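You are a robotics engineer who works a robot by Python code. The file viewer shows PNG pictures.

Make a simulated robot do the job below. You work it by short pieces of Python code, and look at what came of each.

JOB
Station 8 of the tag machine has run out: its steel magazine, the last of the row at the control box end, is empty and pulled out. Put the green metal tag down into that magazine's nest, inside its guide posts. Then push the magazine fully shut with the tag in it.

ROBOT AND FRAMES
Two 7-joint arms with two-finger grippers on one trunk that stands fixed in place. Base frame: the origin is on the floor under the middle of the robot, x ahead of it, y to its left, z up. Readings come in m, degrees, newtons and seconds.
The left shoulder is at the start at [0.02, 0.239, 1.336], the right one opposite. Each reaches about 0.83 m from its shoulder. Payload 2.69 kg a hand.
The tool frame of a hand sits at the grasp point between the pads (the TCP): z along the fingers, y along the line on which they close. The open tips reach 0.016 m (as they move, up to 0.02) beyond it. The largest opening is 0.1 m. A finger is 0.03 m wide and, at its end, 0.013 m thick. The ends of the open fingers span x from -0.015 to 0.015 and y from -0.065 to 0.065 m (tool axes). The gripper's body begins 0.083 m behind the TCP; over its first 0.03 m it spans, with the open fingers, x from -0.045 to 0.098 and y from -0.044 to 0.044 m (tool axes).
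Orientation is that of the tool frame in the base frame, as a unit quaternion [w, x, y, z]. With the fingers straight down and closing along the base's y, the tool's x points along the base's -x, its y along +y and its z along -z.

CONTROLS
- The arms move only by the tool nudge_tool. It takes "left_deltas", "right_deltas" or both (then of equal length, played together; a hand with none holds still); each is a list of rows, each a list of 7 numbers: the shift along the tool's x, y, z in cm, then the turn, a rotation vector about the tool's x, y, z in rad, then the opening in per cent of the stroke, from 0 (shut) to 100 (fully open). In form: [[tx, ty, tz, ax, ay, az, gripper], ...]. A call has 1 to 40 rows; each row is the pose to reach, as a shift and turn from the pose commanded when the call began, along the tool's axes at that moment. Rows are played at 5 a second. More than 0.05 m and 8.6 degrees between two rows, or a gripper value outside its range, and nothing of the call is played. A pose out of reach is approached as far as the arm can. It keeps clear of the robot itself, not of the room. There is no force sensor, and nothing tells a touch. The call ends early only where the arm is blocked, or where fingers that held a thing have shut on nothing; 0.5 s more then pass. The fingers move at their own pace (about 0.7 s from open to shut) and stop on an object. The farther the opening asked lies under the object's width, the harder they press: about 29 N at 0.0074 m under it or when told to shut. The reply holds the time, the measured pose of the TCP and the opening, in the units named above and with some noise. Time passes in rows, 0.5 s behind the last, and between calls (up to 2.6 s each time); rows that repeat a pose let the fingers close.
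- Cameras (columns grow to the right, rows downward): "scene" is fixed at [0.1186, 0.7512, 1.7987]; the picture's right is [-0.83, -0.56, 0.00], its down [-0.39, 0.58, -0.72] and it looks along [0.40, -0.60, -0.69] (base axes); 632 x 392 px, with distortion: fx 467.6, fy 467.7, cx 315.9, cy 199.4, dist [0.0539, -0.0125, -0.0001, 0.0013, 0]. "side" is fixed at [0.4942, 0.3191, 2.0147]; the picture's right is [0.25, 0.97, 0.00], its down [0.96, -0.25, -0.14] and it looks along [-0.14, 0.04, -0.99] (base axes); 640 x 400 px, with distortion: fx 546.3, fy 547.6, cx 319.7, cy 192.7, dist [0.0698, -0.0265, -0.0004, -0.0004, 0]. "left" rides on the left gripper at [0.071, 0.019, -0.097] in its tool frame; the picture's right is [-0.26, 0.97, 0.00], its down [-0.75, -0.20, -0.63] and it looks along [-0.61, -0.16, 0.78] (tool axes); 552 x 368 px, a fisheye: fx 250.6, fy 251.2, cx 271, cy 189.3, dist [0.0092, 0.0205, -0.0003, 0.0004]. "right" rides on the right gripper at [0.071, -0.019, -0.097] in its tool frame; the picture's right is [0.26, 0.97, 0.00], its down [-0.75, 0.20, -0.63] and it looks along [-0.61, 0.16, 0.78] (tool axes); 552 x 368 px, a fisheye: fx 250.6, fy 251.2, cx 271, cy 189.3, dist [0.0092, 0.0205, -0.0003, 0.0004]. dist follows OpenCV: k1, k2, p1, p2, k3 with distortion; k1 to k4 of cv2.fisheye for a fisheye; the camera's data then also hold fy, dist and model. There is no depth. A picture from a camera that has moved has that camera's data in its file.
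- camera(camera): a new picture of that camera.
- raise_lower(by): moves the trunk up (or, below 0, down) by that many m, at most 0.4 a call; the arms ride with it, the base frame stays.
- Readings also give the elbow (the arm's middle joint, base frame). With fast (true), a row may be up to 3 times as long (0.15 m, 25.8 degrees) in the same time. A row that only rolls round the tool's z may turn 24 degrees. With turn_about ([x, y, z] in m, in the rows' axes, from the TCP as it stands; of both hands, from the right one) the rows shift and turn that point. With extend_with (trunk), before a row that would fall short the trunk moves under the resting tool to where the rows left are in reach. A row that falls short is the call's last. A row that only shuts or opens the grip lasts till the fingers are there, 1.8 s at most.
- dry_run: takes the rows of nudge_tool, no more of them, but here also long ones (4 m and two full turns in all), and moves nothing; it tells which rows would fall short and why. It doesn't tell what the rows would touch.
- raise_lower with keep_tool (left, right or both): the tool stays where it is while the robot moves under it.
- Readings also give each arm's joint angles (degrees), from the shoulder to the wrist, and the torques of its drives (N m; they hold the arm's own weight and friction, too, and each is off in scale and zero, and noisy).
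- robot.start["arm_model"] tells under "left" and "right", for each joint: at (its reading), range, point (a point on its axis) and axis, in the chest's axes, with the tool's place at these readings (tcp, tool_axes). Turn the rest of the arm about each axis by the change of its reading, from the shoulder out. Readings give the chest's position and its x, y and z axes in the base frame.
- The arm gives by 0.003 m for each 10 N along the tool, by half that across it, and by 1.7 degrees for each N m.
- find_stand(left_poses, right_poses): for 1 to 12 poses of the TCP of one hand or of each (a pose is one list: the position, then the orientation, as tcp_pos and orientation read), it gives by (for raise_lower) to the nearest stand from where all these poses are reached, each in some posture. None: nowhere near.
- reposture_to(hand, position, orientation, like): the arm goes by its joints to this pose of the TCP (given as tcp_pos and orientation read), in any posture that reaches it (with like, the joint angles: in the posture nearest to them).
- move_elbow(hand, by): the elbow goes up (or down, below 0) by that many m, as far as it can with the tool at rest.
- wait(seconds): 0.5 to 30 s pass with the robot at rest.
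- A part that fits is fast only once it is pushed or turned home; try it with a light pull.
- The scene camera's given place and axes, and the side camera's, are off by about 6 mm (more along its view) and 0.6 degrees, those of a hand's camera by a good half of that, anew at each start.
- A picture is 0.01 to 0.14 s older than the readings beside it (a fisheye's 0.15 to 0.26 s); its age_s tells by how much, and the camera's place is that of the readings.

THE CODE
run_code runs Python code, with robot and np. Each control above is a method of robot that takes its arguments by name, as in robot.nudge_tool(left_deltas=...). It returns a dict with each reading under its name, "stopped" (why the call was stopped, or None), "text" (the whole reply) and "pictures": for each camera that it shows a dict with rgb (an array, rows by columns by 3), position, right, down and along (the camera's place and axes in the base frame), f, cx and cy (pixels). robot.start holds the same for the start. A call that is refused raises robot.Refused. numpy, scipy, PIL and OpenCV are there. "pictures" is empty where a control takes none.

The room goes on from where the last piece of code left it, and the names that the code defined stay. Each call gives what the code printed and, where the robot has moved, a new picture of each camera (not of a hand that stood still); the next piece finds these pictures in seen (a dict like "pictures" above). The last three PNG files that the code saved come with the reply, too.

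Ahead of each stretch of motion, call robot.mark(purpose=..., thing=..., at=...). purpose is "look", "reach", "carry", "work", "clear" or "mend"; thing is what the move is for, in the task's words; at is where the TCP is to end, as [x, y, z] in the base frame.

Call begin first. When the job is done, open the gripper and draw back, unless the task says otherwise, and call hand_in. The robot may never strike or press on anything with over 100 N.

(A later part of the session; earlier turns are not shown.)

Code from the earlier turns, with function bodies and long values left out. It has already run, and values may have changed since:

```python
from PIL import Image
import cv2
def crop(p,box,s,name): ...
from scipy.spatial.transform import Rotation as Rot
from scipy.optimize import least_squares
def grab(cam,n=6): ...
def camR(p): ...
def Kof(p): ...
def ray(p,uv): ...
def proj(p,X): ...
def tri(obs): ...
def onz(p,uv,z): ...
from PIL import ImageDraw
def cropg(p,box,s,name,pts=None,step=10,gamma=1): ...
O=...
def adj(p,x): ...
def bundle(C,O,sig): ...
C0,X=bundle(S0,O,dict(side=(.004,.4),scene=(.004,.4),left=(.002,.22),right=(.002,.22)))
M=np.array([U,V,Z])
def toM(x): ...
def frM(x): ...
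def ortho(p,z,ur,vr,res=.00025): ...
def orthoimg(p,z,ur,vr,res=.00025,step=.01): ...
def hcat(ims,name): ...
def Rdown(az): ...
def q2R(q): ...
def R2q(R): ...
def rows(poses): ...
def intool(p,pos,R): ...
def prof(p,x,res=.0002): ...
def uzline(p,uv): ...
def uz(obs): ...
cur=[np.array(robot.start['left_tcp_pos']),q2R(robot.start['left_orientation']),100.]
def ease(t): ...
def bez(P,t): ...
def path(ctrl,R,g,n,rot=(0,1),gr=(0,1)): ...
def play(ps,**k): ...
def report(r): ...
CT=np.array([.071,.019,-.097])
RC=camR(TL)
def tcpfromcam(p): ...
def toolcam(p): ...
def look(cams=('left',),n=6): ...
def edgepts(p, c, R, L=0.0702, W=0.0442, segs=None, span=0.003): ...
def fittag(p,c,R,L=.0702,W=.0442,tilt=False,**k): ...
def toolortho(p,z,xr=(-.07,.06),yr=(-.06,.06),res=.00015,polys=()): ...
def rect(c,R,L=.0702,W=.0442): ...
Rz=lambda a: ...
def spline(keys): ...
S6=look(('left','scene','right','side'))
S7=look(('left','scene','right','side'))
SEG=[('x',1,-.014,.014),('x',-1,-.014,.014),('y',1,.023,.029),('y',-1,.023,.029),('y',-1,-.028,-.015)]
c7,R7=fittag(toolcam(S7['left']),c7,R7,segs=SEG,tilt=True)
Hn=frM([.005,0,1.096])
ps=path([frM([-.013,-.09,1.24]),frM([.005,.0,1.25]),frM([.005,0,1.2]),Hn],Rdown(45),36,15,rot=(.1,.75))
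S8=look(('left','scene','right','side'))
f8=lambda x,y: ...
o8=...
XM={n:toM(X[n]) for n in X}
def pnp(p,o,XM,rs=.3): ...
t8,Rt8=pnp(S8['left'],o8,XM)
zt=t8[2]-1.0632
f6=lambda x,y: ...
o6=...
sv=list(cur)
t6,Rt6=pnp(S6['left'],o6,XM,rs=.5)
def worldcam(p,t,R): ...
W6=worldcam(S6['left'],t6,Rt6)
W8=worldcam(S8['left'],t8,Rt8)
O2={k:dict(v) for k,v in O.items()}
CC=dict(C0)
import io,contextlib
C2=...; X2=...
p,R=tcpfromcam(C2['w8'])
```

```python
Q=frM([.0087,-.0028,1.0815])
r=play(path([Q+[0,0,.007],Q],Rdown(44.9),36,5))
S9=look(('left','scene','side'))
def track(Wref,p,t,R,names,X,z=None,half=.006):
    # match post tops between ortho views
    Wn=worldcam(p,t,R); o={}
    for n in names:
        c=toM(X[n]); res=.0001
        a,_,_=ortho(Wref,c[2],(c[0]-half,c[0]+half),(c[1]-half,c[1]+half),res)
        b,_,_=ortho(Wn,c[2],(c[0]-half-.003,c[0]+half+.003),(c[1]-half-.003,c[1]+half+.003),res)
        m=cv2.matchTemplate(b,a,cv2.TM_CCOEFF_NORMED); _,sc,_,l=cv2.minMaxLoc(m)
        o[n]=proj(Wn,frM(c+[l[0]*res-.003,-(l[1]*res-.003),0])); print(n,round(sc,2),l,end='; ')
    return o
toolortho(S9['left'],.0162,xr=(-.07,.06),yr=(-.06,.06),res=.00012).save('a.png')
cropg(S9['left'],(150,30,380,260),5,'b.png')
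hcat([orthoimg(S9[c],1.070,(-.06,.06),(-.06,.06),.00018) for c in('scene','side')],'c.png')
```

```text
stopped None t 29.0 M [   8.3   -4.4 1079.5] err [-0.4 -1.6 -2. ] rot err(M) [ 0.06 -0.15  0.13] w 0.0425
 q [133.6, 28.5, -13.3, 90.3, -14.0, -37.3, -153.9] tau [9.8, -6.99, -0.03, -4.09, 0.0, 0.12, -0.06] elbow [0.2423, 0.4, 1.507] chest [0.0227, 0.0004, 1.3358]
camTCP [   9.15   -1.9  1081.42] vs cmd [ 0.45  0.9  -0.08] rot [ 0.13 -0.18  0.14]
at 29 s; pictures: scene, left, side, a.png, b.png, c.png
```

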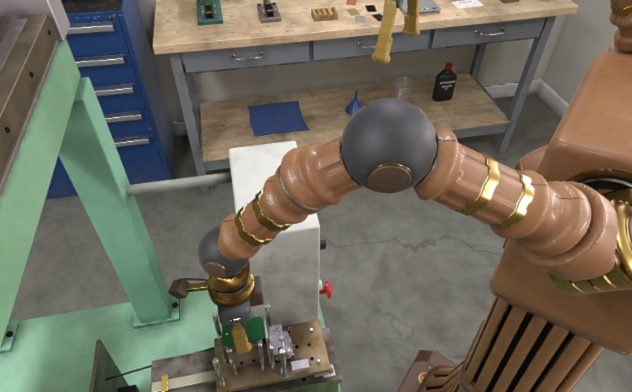

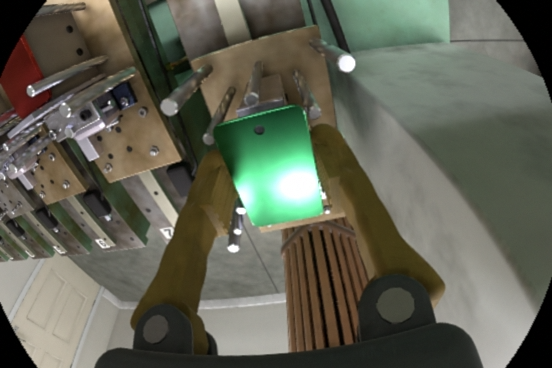

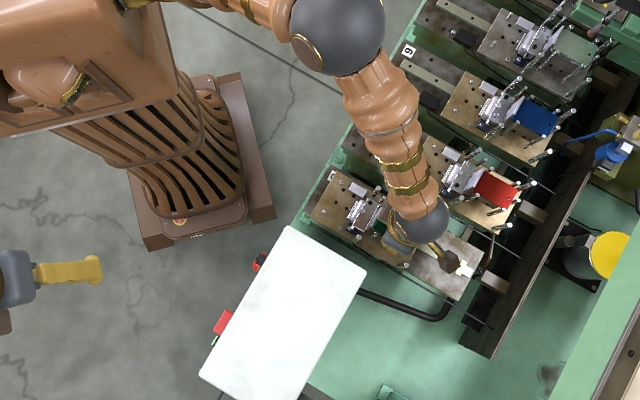

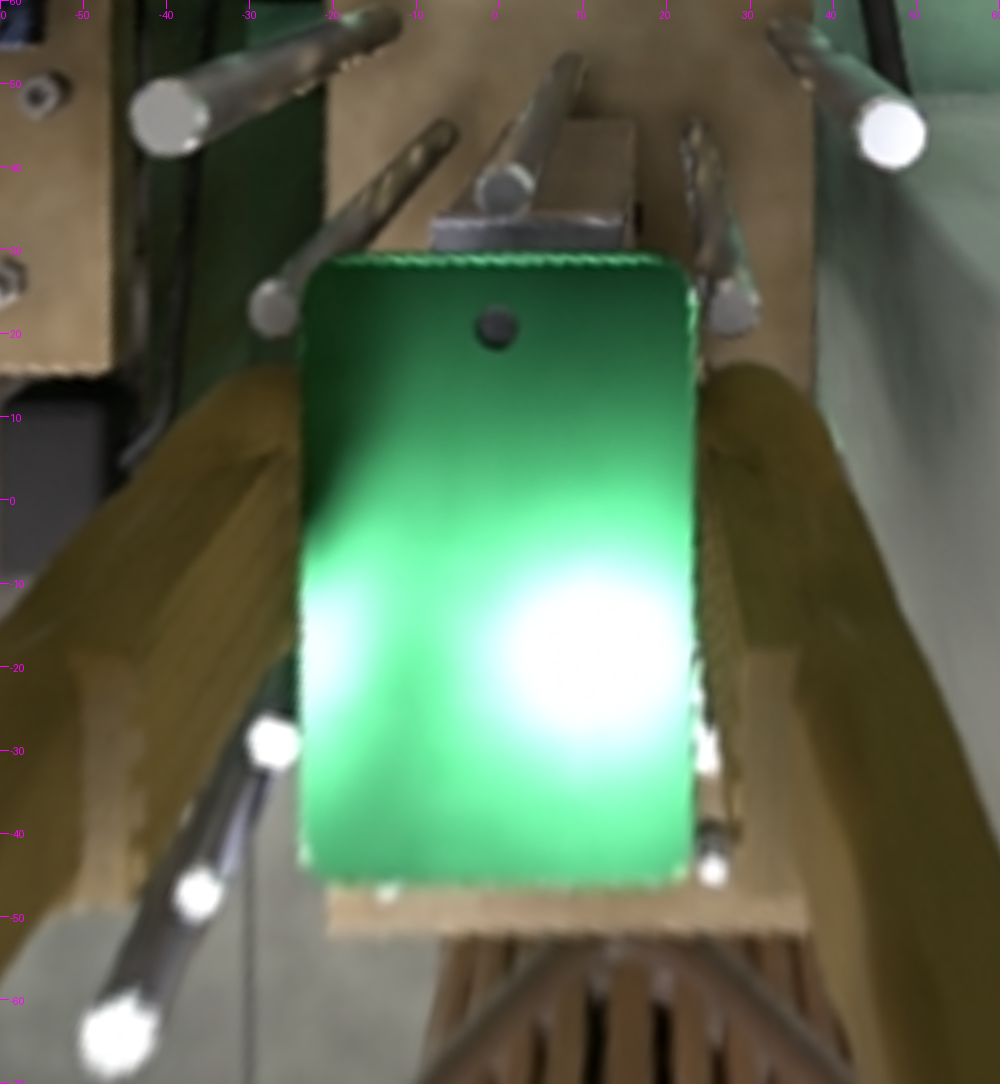

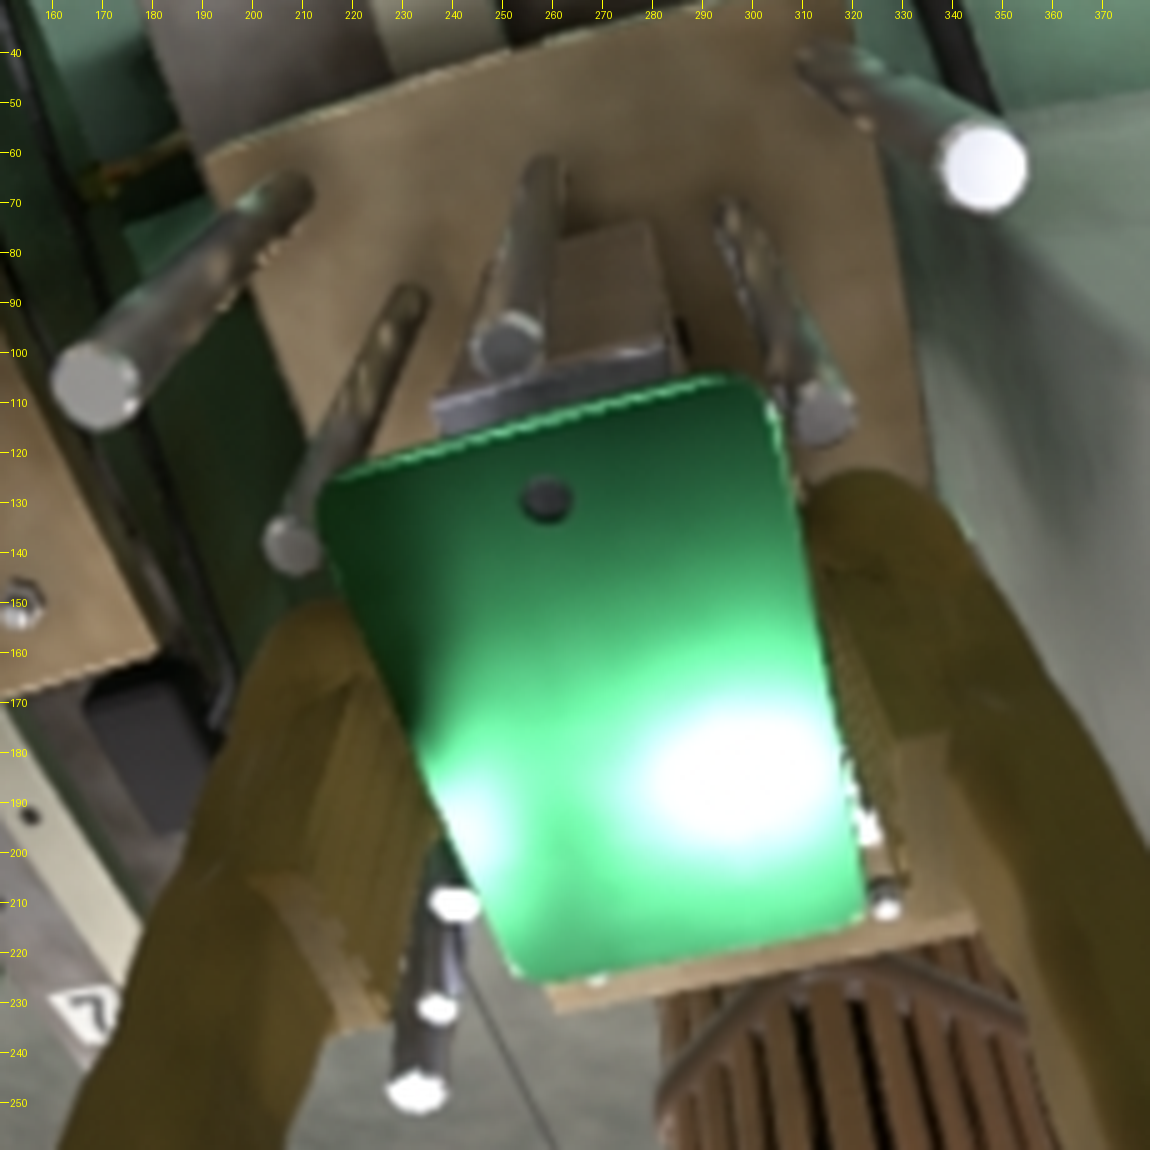

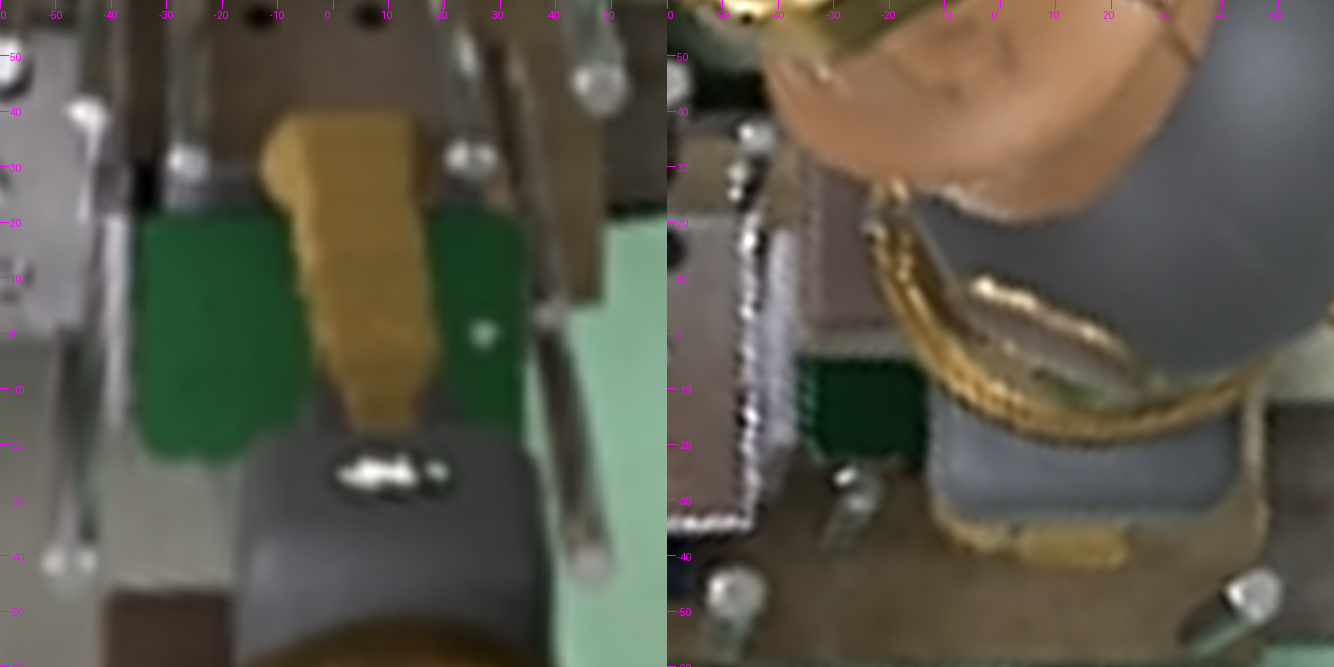

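```python
Q2=frM([.0088,-.0028,1.0555])
robot.mark(purpose='carry',thing='green metal tag',at=list(Q2))
r=play(path([Q2],cur[1],36,8))
S10=look(('left','scene','side','right'))
toolortho(S10['left'],.0085,xr=(-.07,.06),yr=(-.06,.06),res=.00012,polys=[rect(np.array([-.003,.001,0]),np.eye(3))]).save('a.png')
cropg(S10['left'],(110,50,390,290),4.5,'b.png')
hcat([orthoimg(S10[c],1.0447,(-.06,.06),(-.06,.06),.00018) for c in('scene','side')],'c.png')
```

```text
stopped None t 30.8 M [   7.9   -1.8 1054.1] err [-0.9  1.  -1.4] rot err(M) [ 0.06 -0.15  0.13] w 0.0422
 q [129.9, 29.4, -12.1, 89.3, -14.3, -35.0, -153.8] tau [9.81, -5.69, 0.14, -4.36, 0.06, 0.04, -0.1] elbow [0.2519, 0.4017, 1.4885] chest [0.0227, 0.0003, 1.3358]
camTCP [ 9.11000e+00 -6.40000e-01  1.05518e+03] vs cmd [ 0.31  2.16 -0.32] rot [0.17 0.02 0.1 ]
at 31 s; pictures: scene, left, side, a.png, b.png, c.png
```

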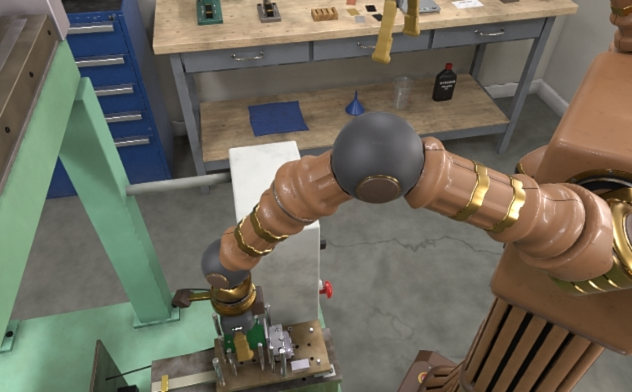

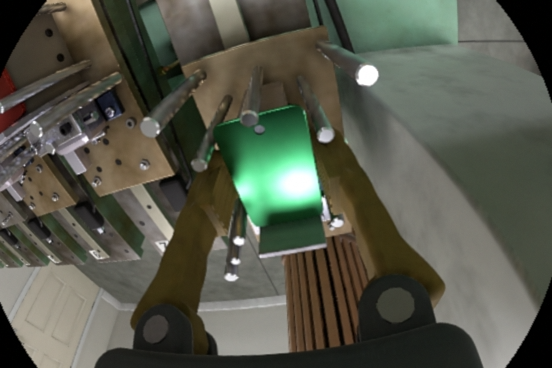

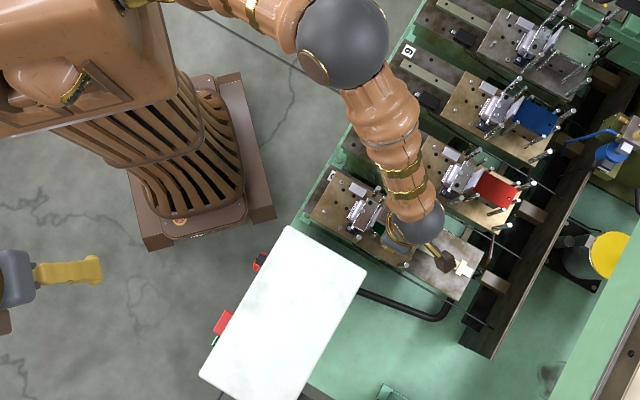

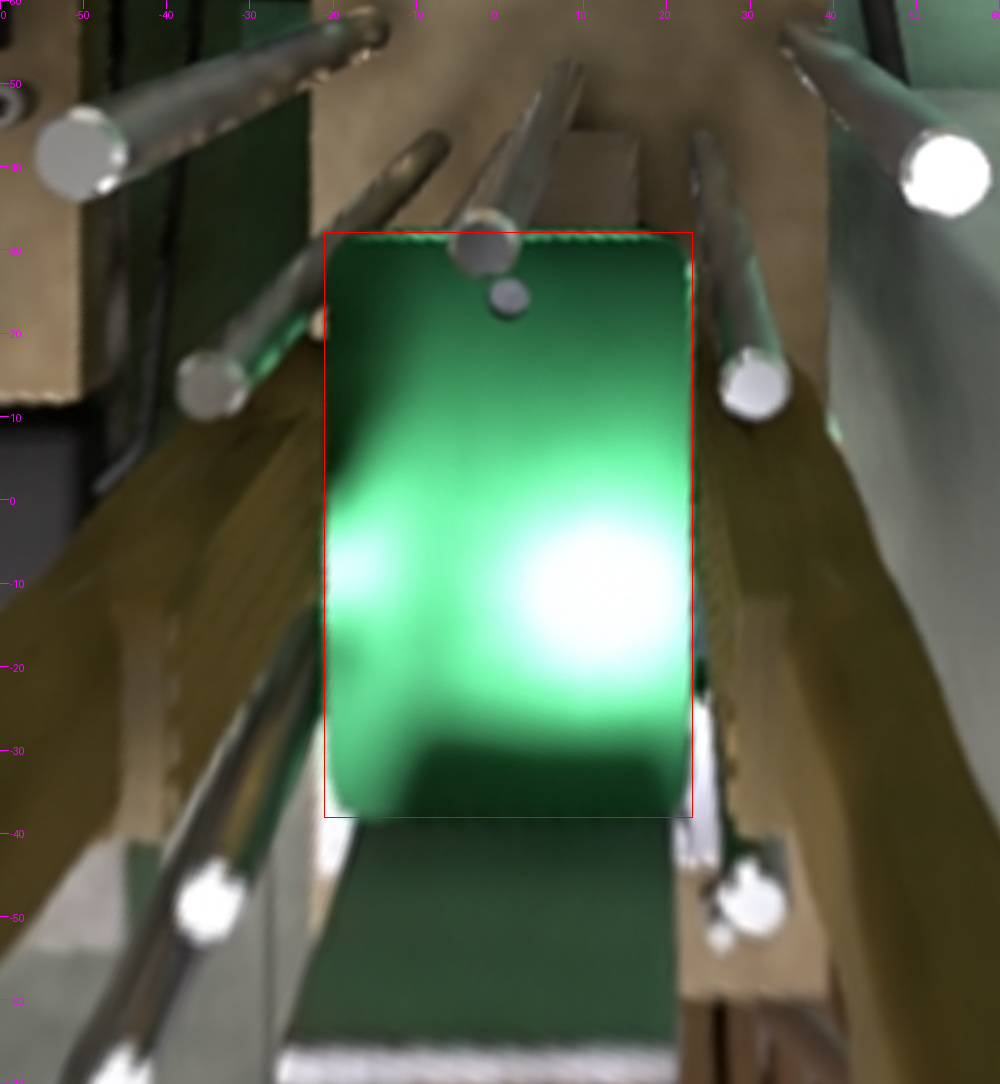

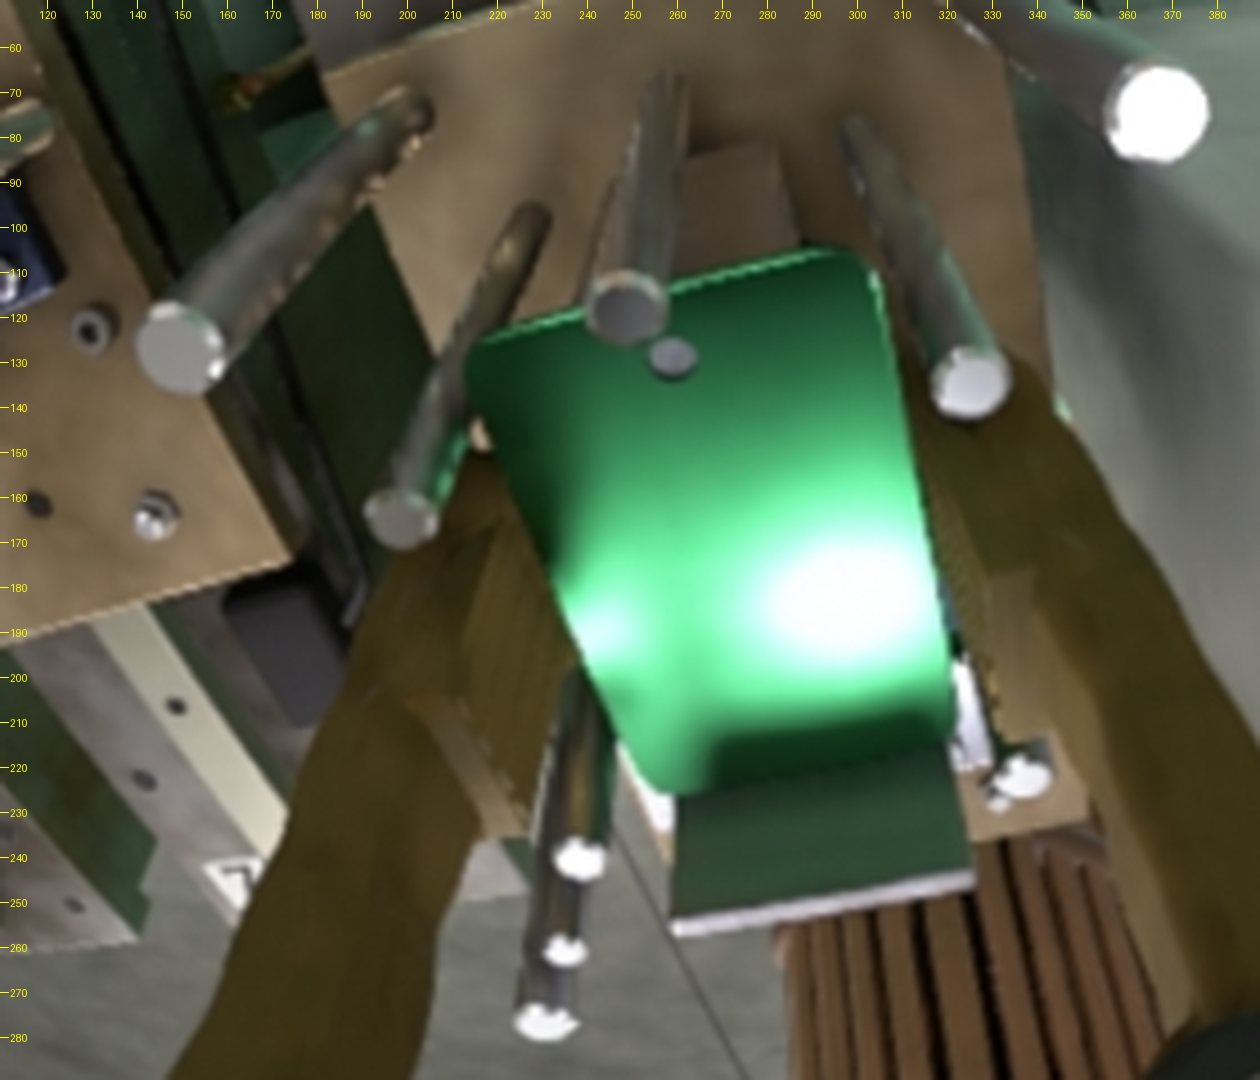

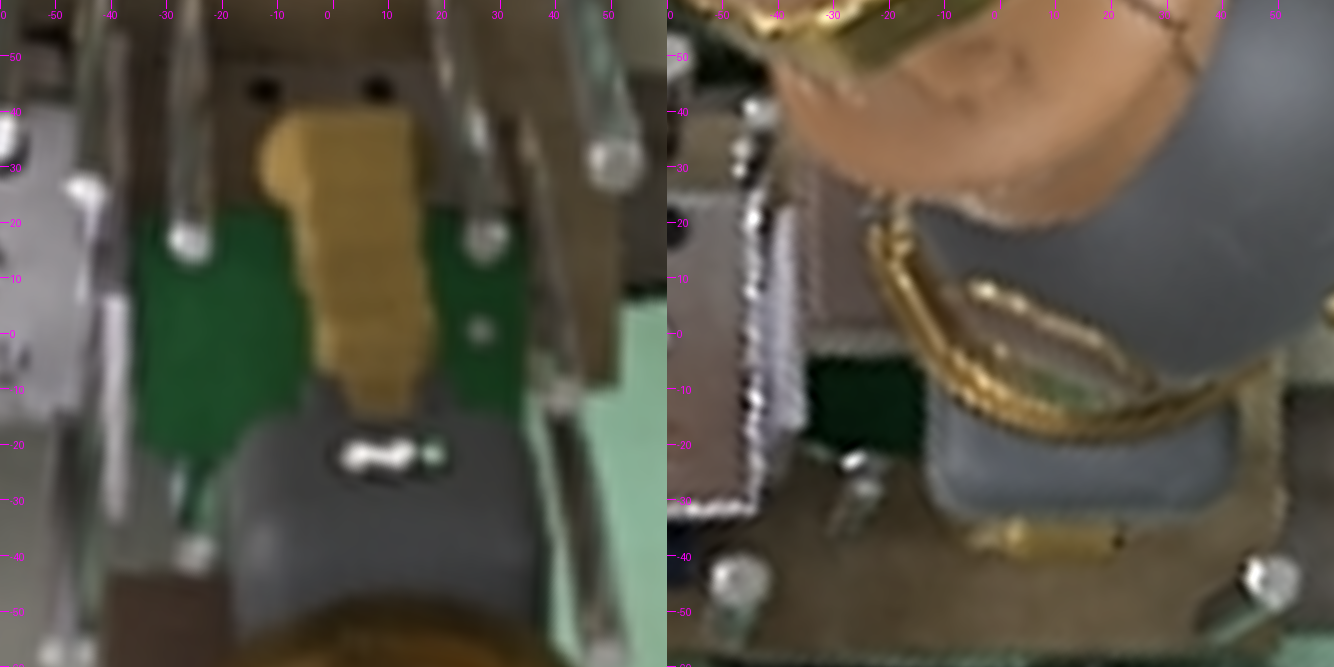

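```python
f10=lambda x,y:(110+x/4.5-.5,50+y/4.5-.5)
o10=dict(pE=f10(627,308),pB=f10(970,383),pC=f10(401,518),T2=f10(1158,112),T3=f10(181,349),pD=f10(580,860),pF=f10(565,951),T4=f10(546,1024),pA=f10(1023,776))
XM2={n:toM(X2[n]) for n in X2}
t10,Rt10=pnp(S10['left'],o10,XM2)
print('brass stop',toM(tri([(C0['side'],(461,267)),(C0['left'],(325.3,122.5)),(C0['scene'],(164.3,383.5))])[0])*1e3)
def wire(p,box,s,name,polys):
    cropg(p,box,s,name); im=Image.open(name); d=ImageDraw.Draw(im)
    for P_ in polys:
        uv=proj(p,frM(np.array(P_)/1e3)); d.line([((u-box[0]+.5)*s,(v-box[1]+.5)*s) for u,v in uv],fill=(255,0,0))
    return im.copy()
pl=[[(-80,-18,977),(-80,-18,1008),(-80,18,1008),(-80,18,977),(-80,-18,977)],[(-68,-27,1022),(-68,27,1022),(-44,27,1022),(-44,-27,1022),(-68,-27,1022)]]
hcat([wire(C0['right'],(410,80,460,130),14,'a.png',pl),wire(C0['scene'],(258,318,308,368),14,'a.png',pl)],'a.png')
hcat([wire(C0['left'],(228,68,278,118),14,'b.png',pl),wire(C0['side'],(338,190,388,240),14,'b.png',pl)],'b.png')
pl7=[[(a+119.7,b+150.5,c) for a,b,c in P_] for P_ in pl]
wire(worldcam(S10['left'],t10,Rt10),(20,60,170,200),8,'c.png',pl7).save('c.png')
```

```text
tool in nest [   1.74    1.7  1054.03] [-0.24  0.28  0.22] {'pE': [-0.1, 0.0], 'pB': [-0.1, -0.9], 'pC': [0.1, -0.2], 'T2': [-0.2, -0.1], 'T3': [0.3, 0.5], 'pD': [0.4, 0.2], 'pF': [-0.1, -0.0], 'T4': [-0.4, -0.6], 'pA': [0.3, 1.3]}
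brass stop [151.26580904  11.68482021 961.7572931 ]
at 31 s; pictures: a.png, b.png, c.png
```

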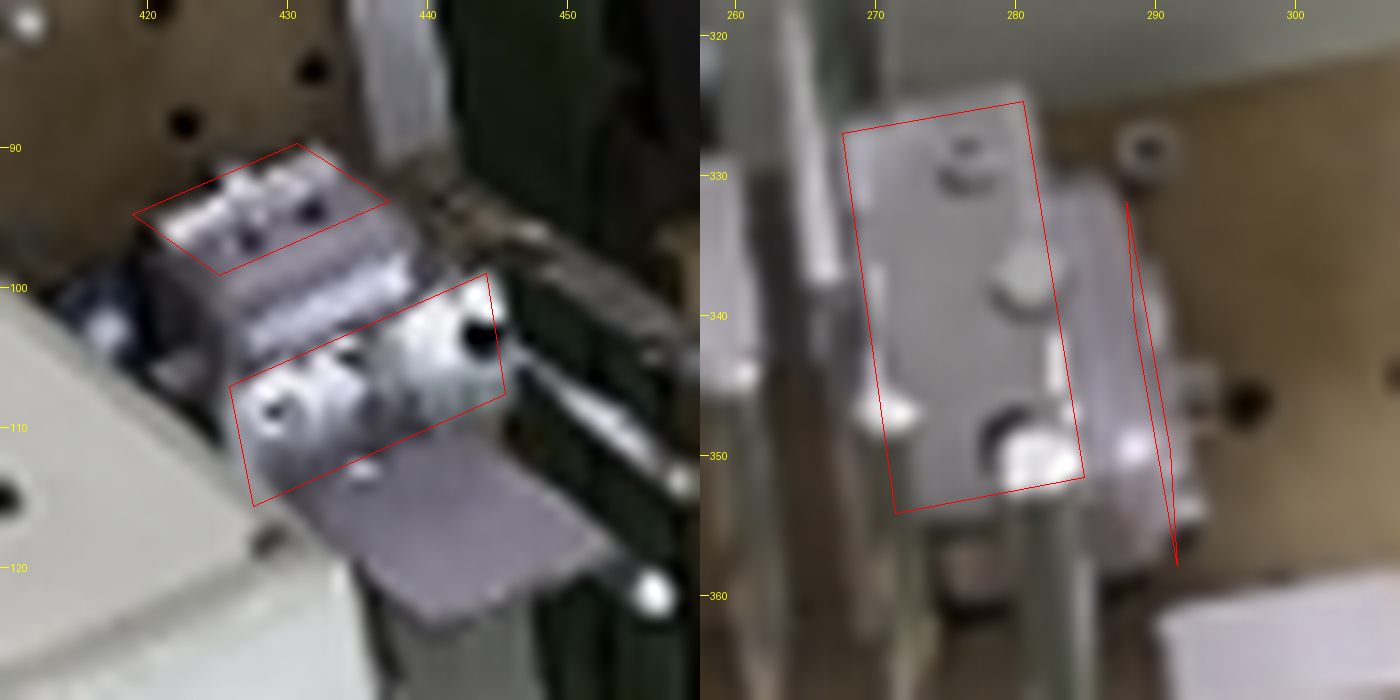

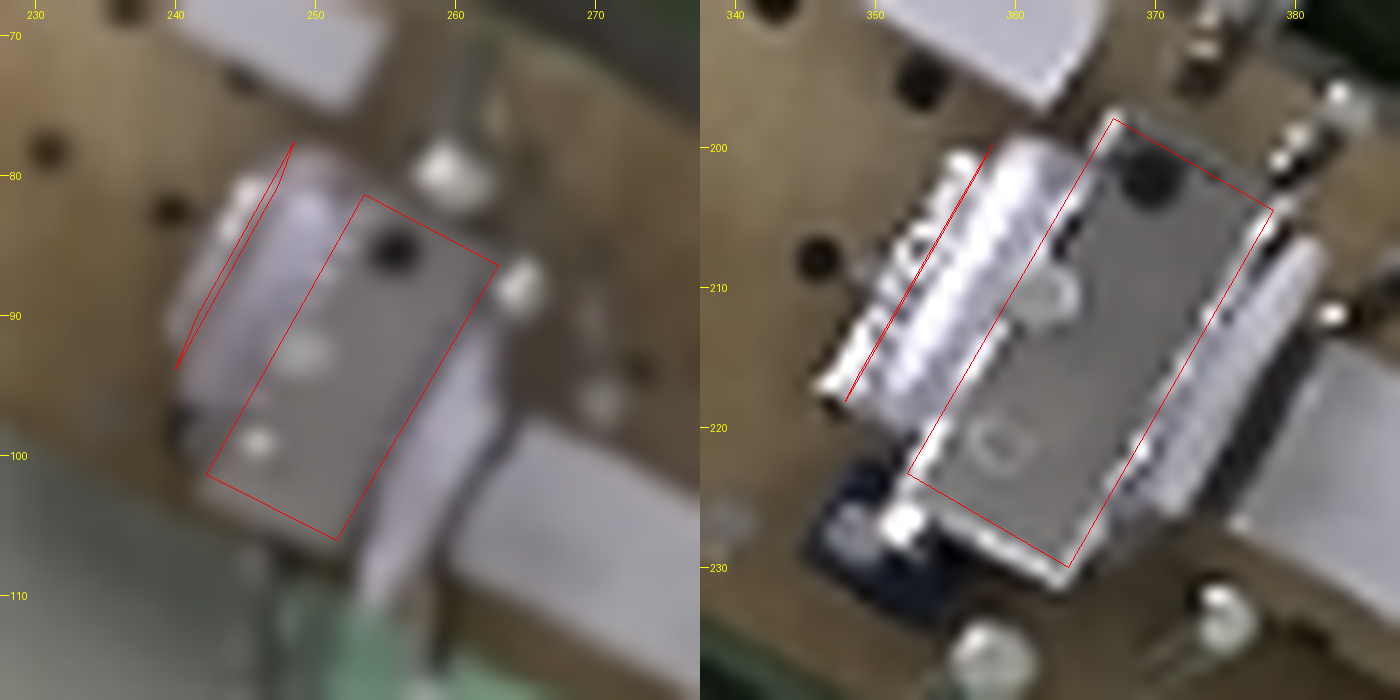

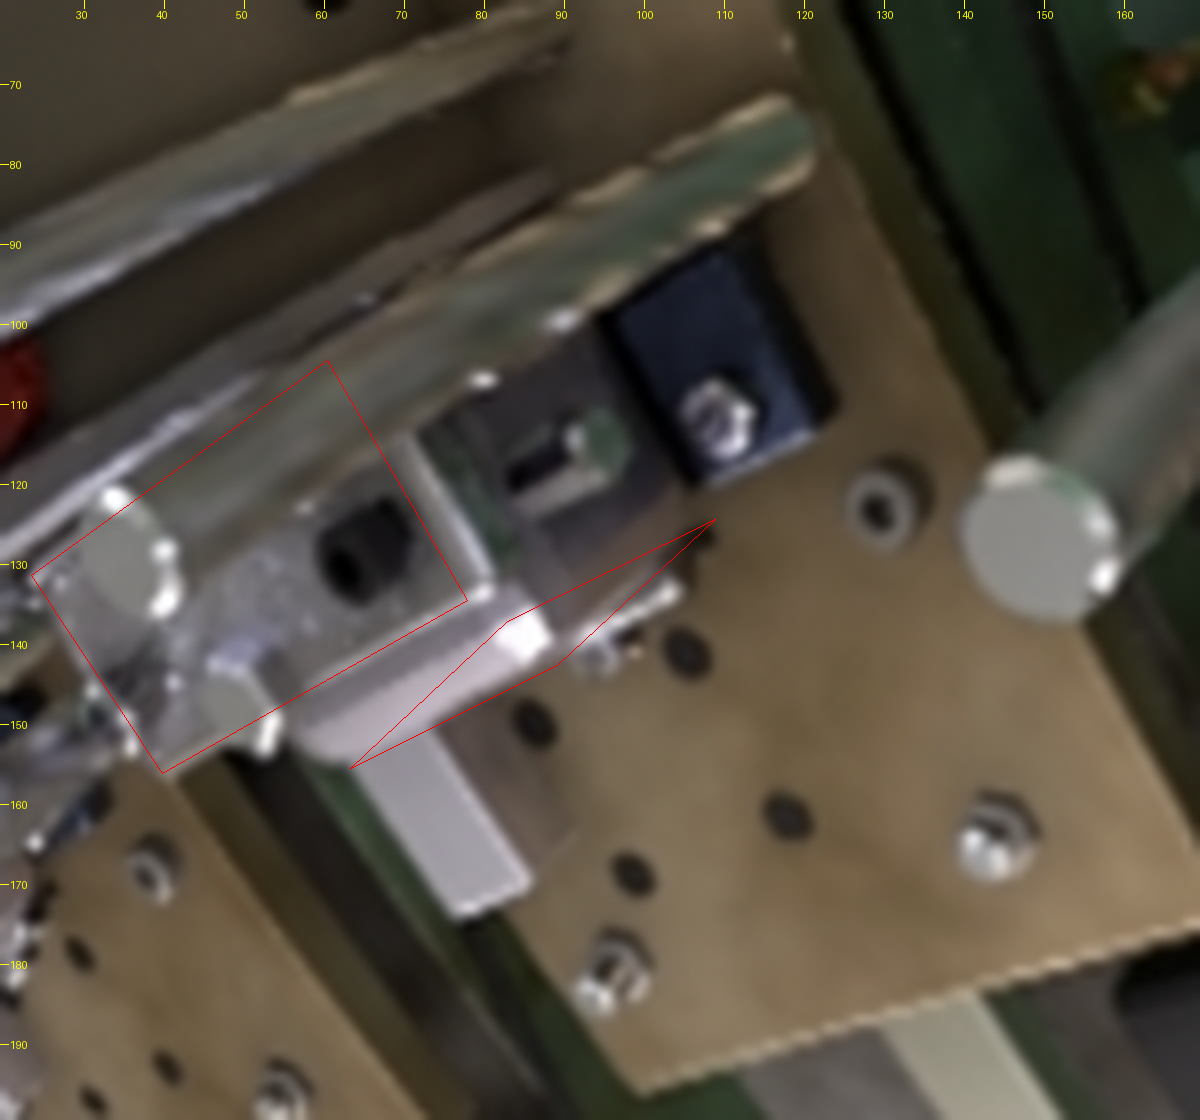

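```python
Q3=Q2-[0,0,.001]; Q4=frM([.006,-.0028,1.101])
robot.mark(purpose='clear',thing='green metal tag',at=list(Q4))
ps=[(Q3,cur[1],36),(Q3,cur[1],46),(Q3,cur[1],54)]
sv=list(cur);cur[0]=Q3;cur[2]=54
ps+=path([Q3+[0,0,.03],Q4],cur[1],54,6);cur[:]=sv
r=play(ps)
S11=look(('left','scene','side'))
cropg(S11['left'],(160,20,390,250),5,'a.png')
cropg(S11['scene'],(200,292,300,392),9,'b.png')
```

```text
stopped None t 33.7 M [   4.8   -3.9 1099.5] err [-1.2 -1.1 -1.5] rot err(M) [-0.02  0.26  0.13] w 0.0543
 q [136.7, 28.3, -13.7, 91.1, -15.0, -39.7, -153.1] tau [10.25, -6.6, -0.13, -4.76, 0.0, -0.05, -0.12] elbow [0.2318, 0.3959, 1.5204] chest [0.0228, 0.0003, 1.3358]
camTCP [   7.15   -2.2  1099.2 ] vs cmd [ 1.15  0.6  -1.8 ] rot [0.1  0.14 0.06]
at 34 s; pictures: scene, left, side, a.png, b.png
```

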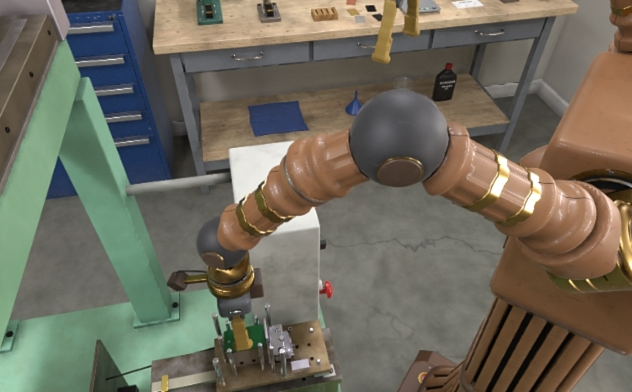

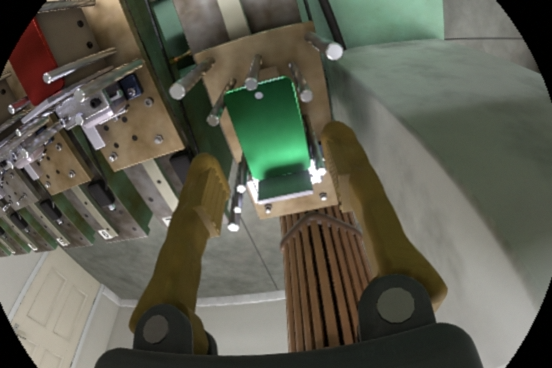

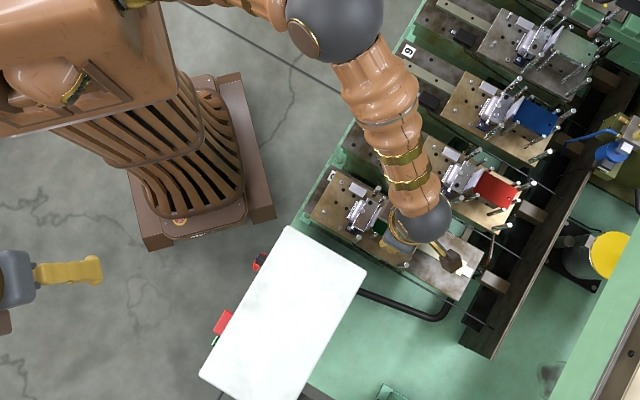

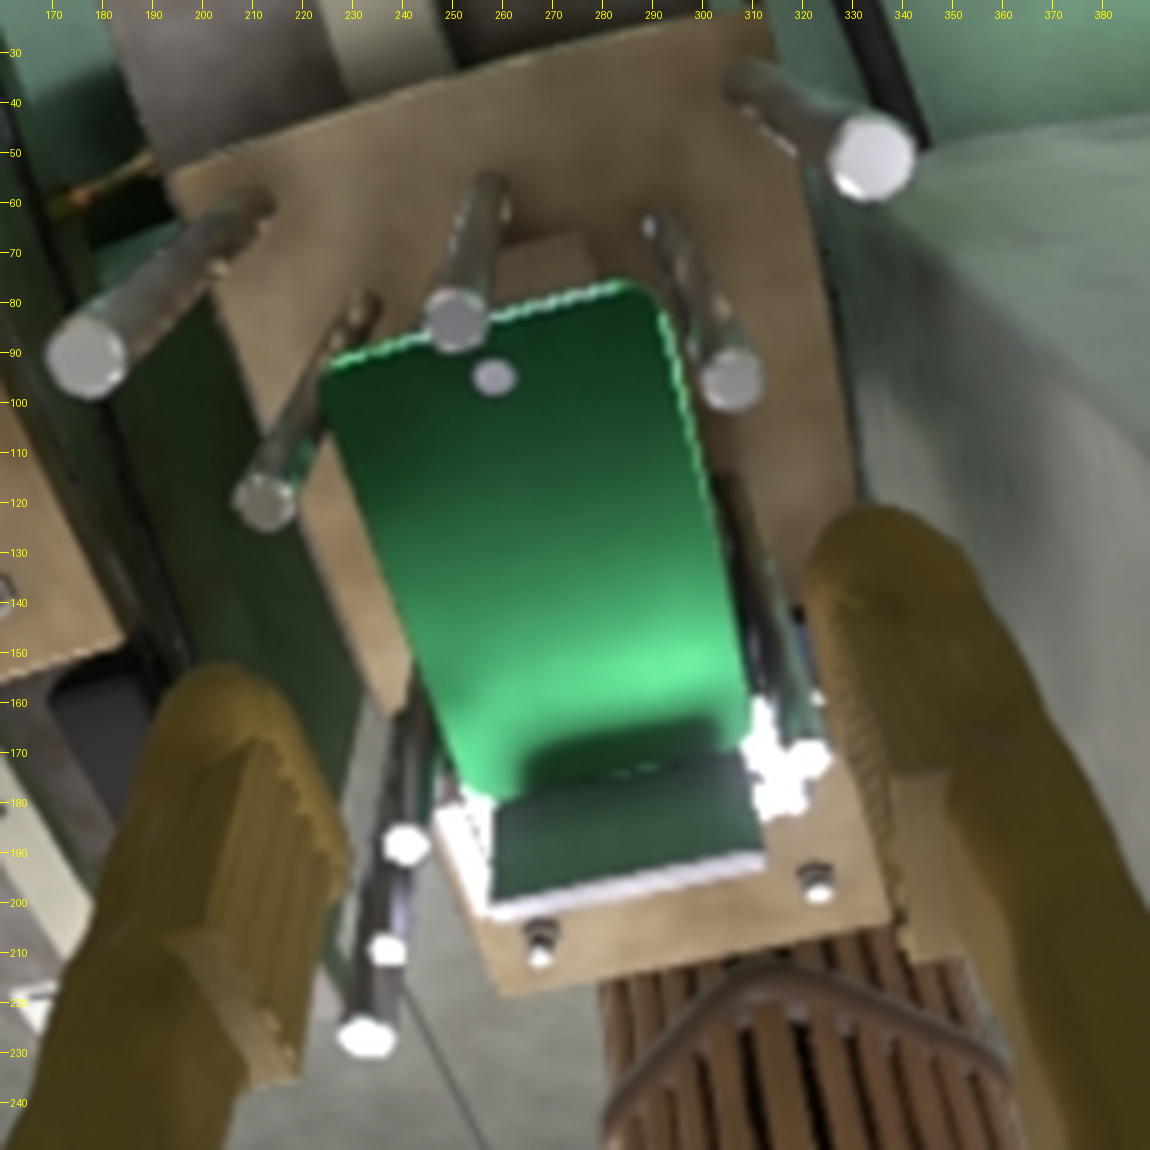

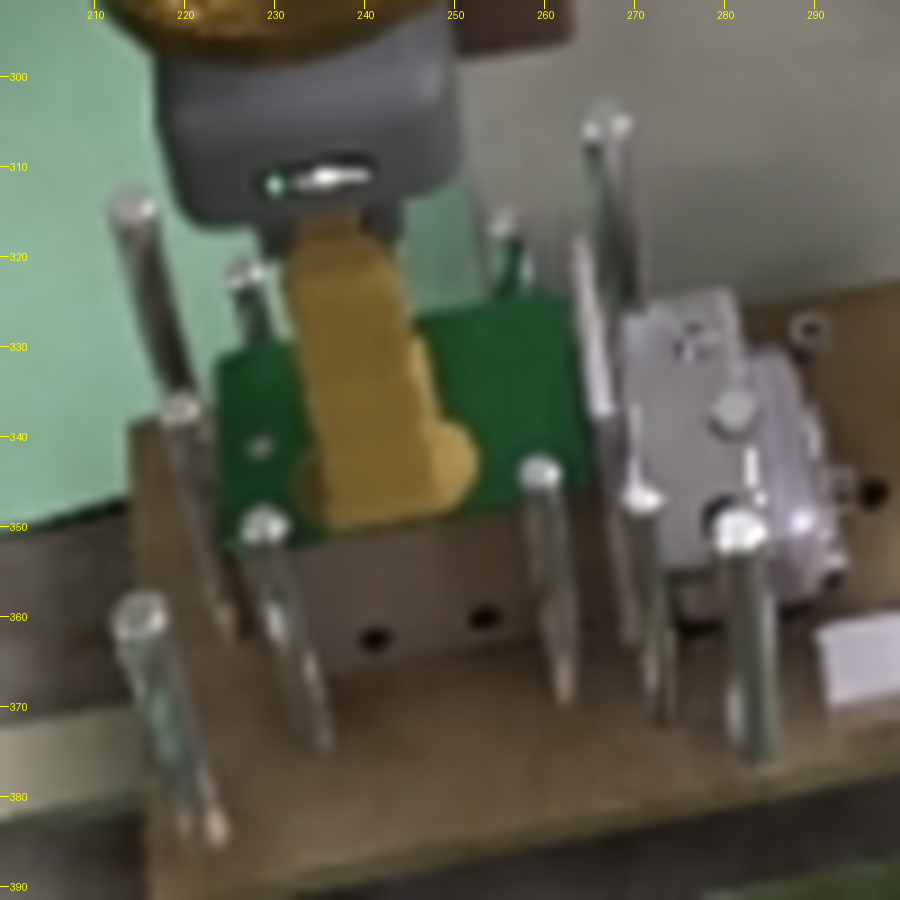

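```python
B0=frM([-.103,-.003,1.014])
ps=path([frM([-.07,-.003,1.108]),frM([-.112,-.003,1.115]),frM([-.106,-.003,1.06]),B0],Rdown(45),8,11,gr=(.1,.5))
print(np.round([toM(p[0])*1e3 for p in ps]))
d=robot.dry_run(left_deltas=rows(ps+[(frM([.036,-.003,1.014]),Rdown(45),8)]));print(d['text'])
if 'every row' in d['text']:
    robot.mark(purpose='reach',thing='station 8 magazine',at=list(B0))
    r=play(ps)
    S12=look(('left','scene','side','right'))
    cropg(S12['left'],(150,0,400,250),4.5,'a.png')
    cropg(S12['scene'],(240,292,340,392),9,'b.png')
    cropg(S12['right'],(390,55,480,145),10,'c.png')
```

```text
[[   2.   -3. 1101.]
 [  -8.   -3. 1102.]
 [ -25.   -3. 1104.]
 [ -47.   -3. 1105.]
 [ -72.   -3. 1103.]
 [ -94.   -3. 1090.]
 [-103.   -3. 1067.]
 [-105.   -3. 1045.]
 [-104.   -3. 1028.]
 [-103.   -3. 1018.]
 [-103.   -3. 1014.]]
every row is in reach
stopped None t 36.3 M [-104.6   -4.7 1012.6] err [-1.6 -1.7 -1.4] rot err(M) [-0.26 -0.02 -0.23] w 0.0084
 q [130.6, 22.5, -13.3, 113.9, -15.1, -12.6, -146.1] tau [8.98, -5.09, -0.5, -2.0, 0.04, 0.13, -0.05] elbow [0.2621, 0.3691, 1.5071] chest [0.0227, 0.0003, 1.3361]
camTCP [-103.29   -2.93 1013.09] vs cmd [-0.29  0.07 -0.91] rot [-0.11  0.02 -0.13]
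at 36 s; pictures: scene, left, side, a.png, b.png, c.png
```

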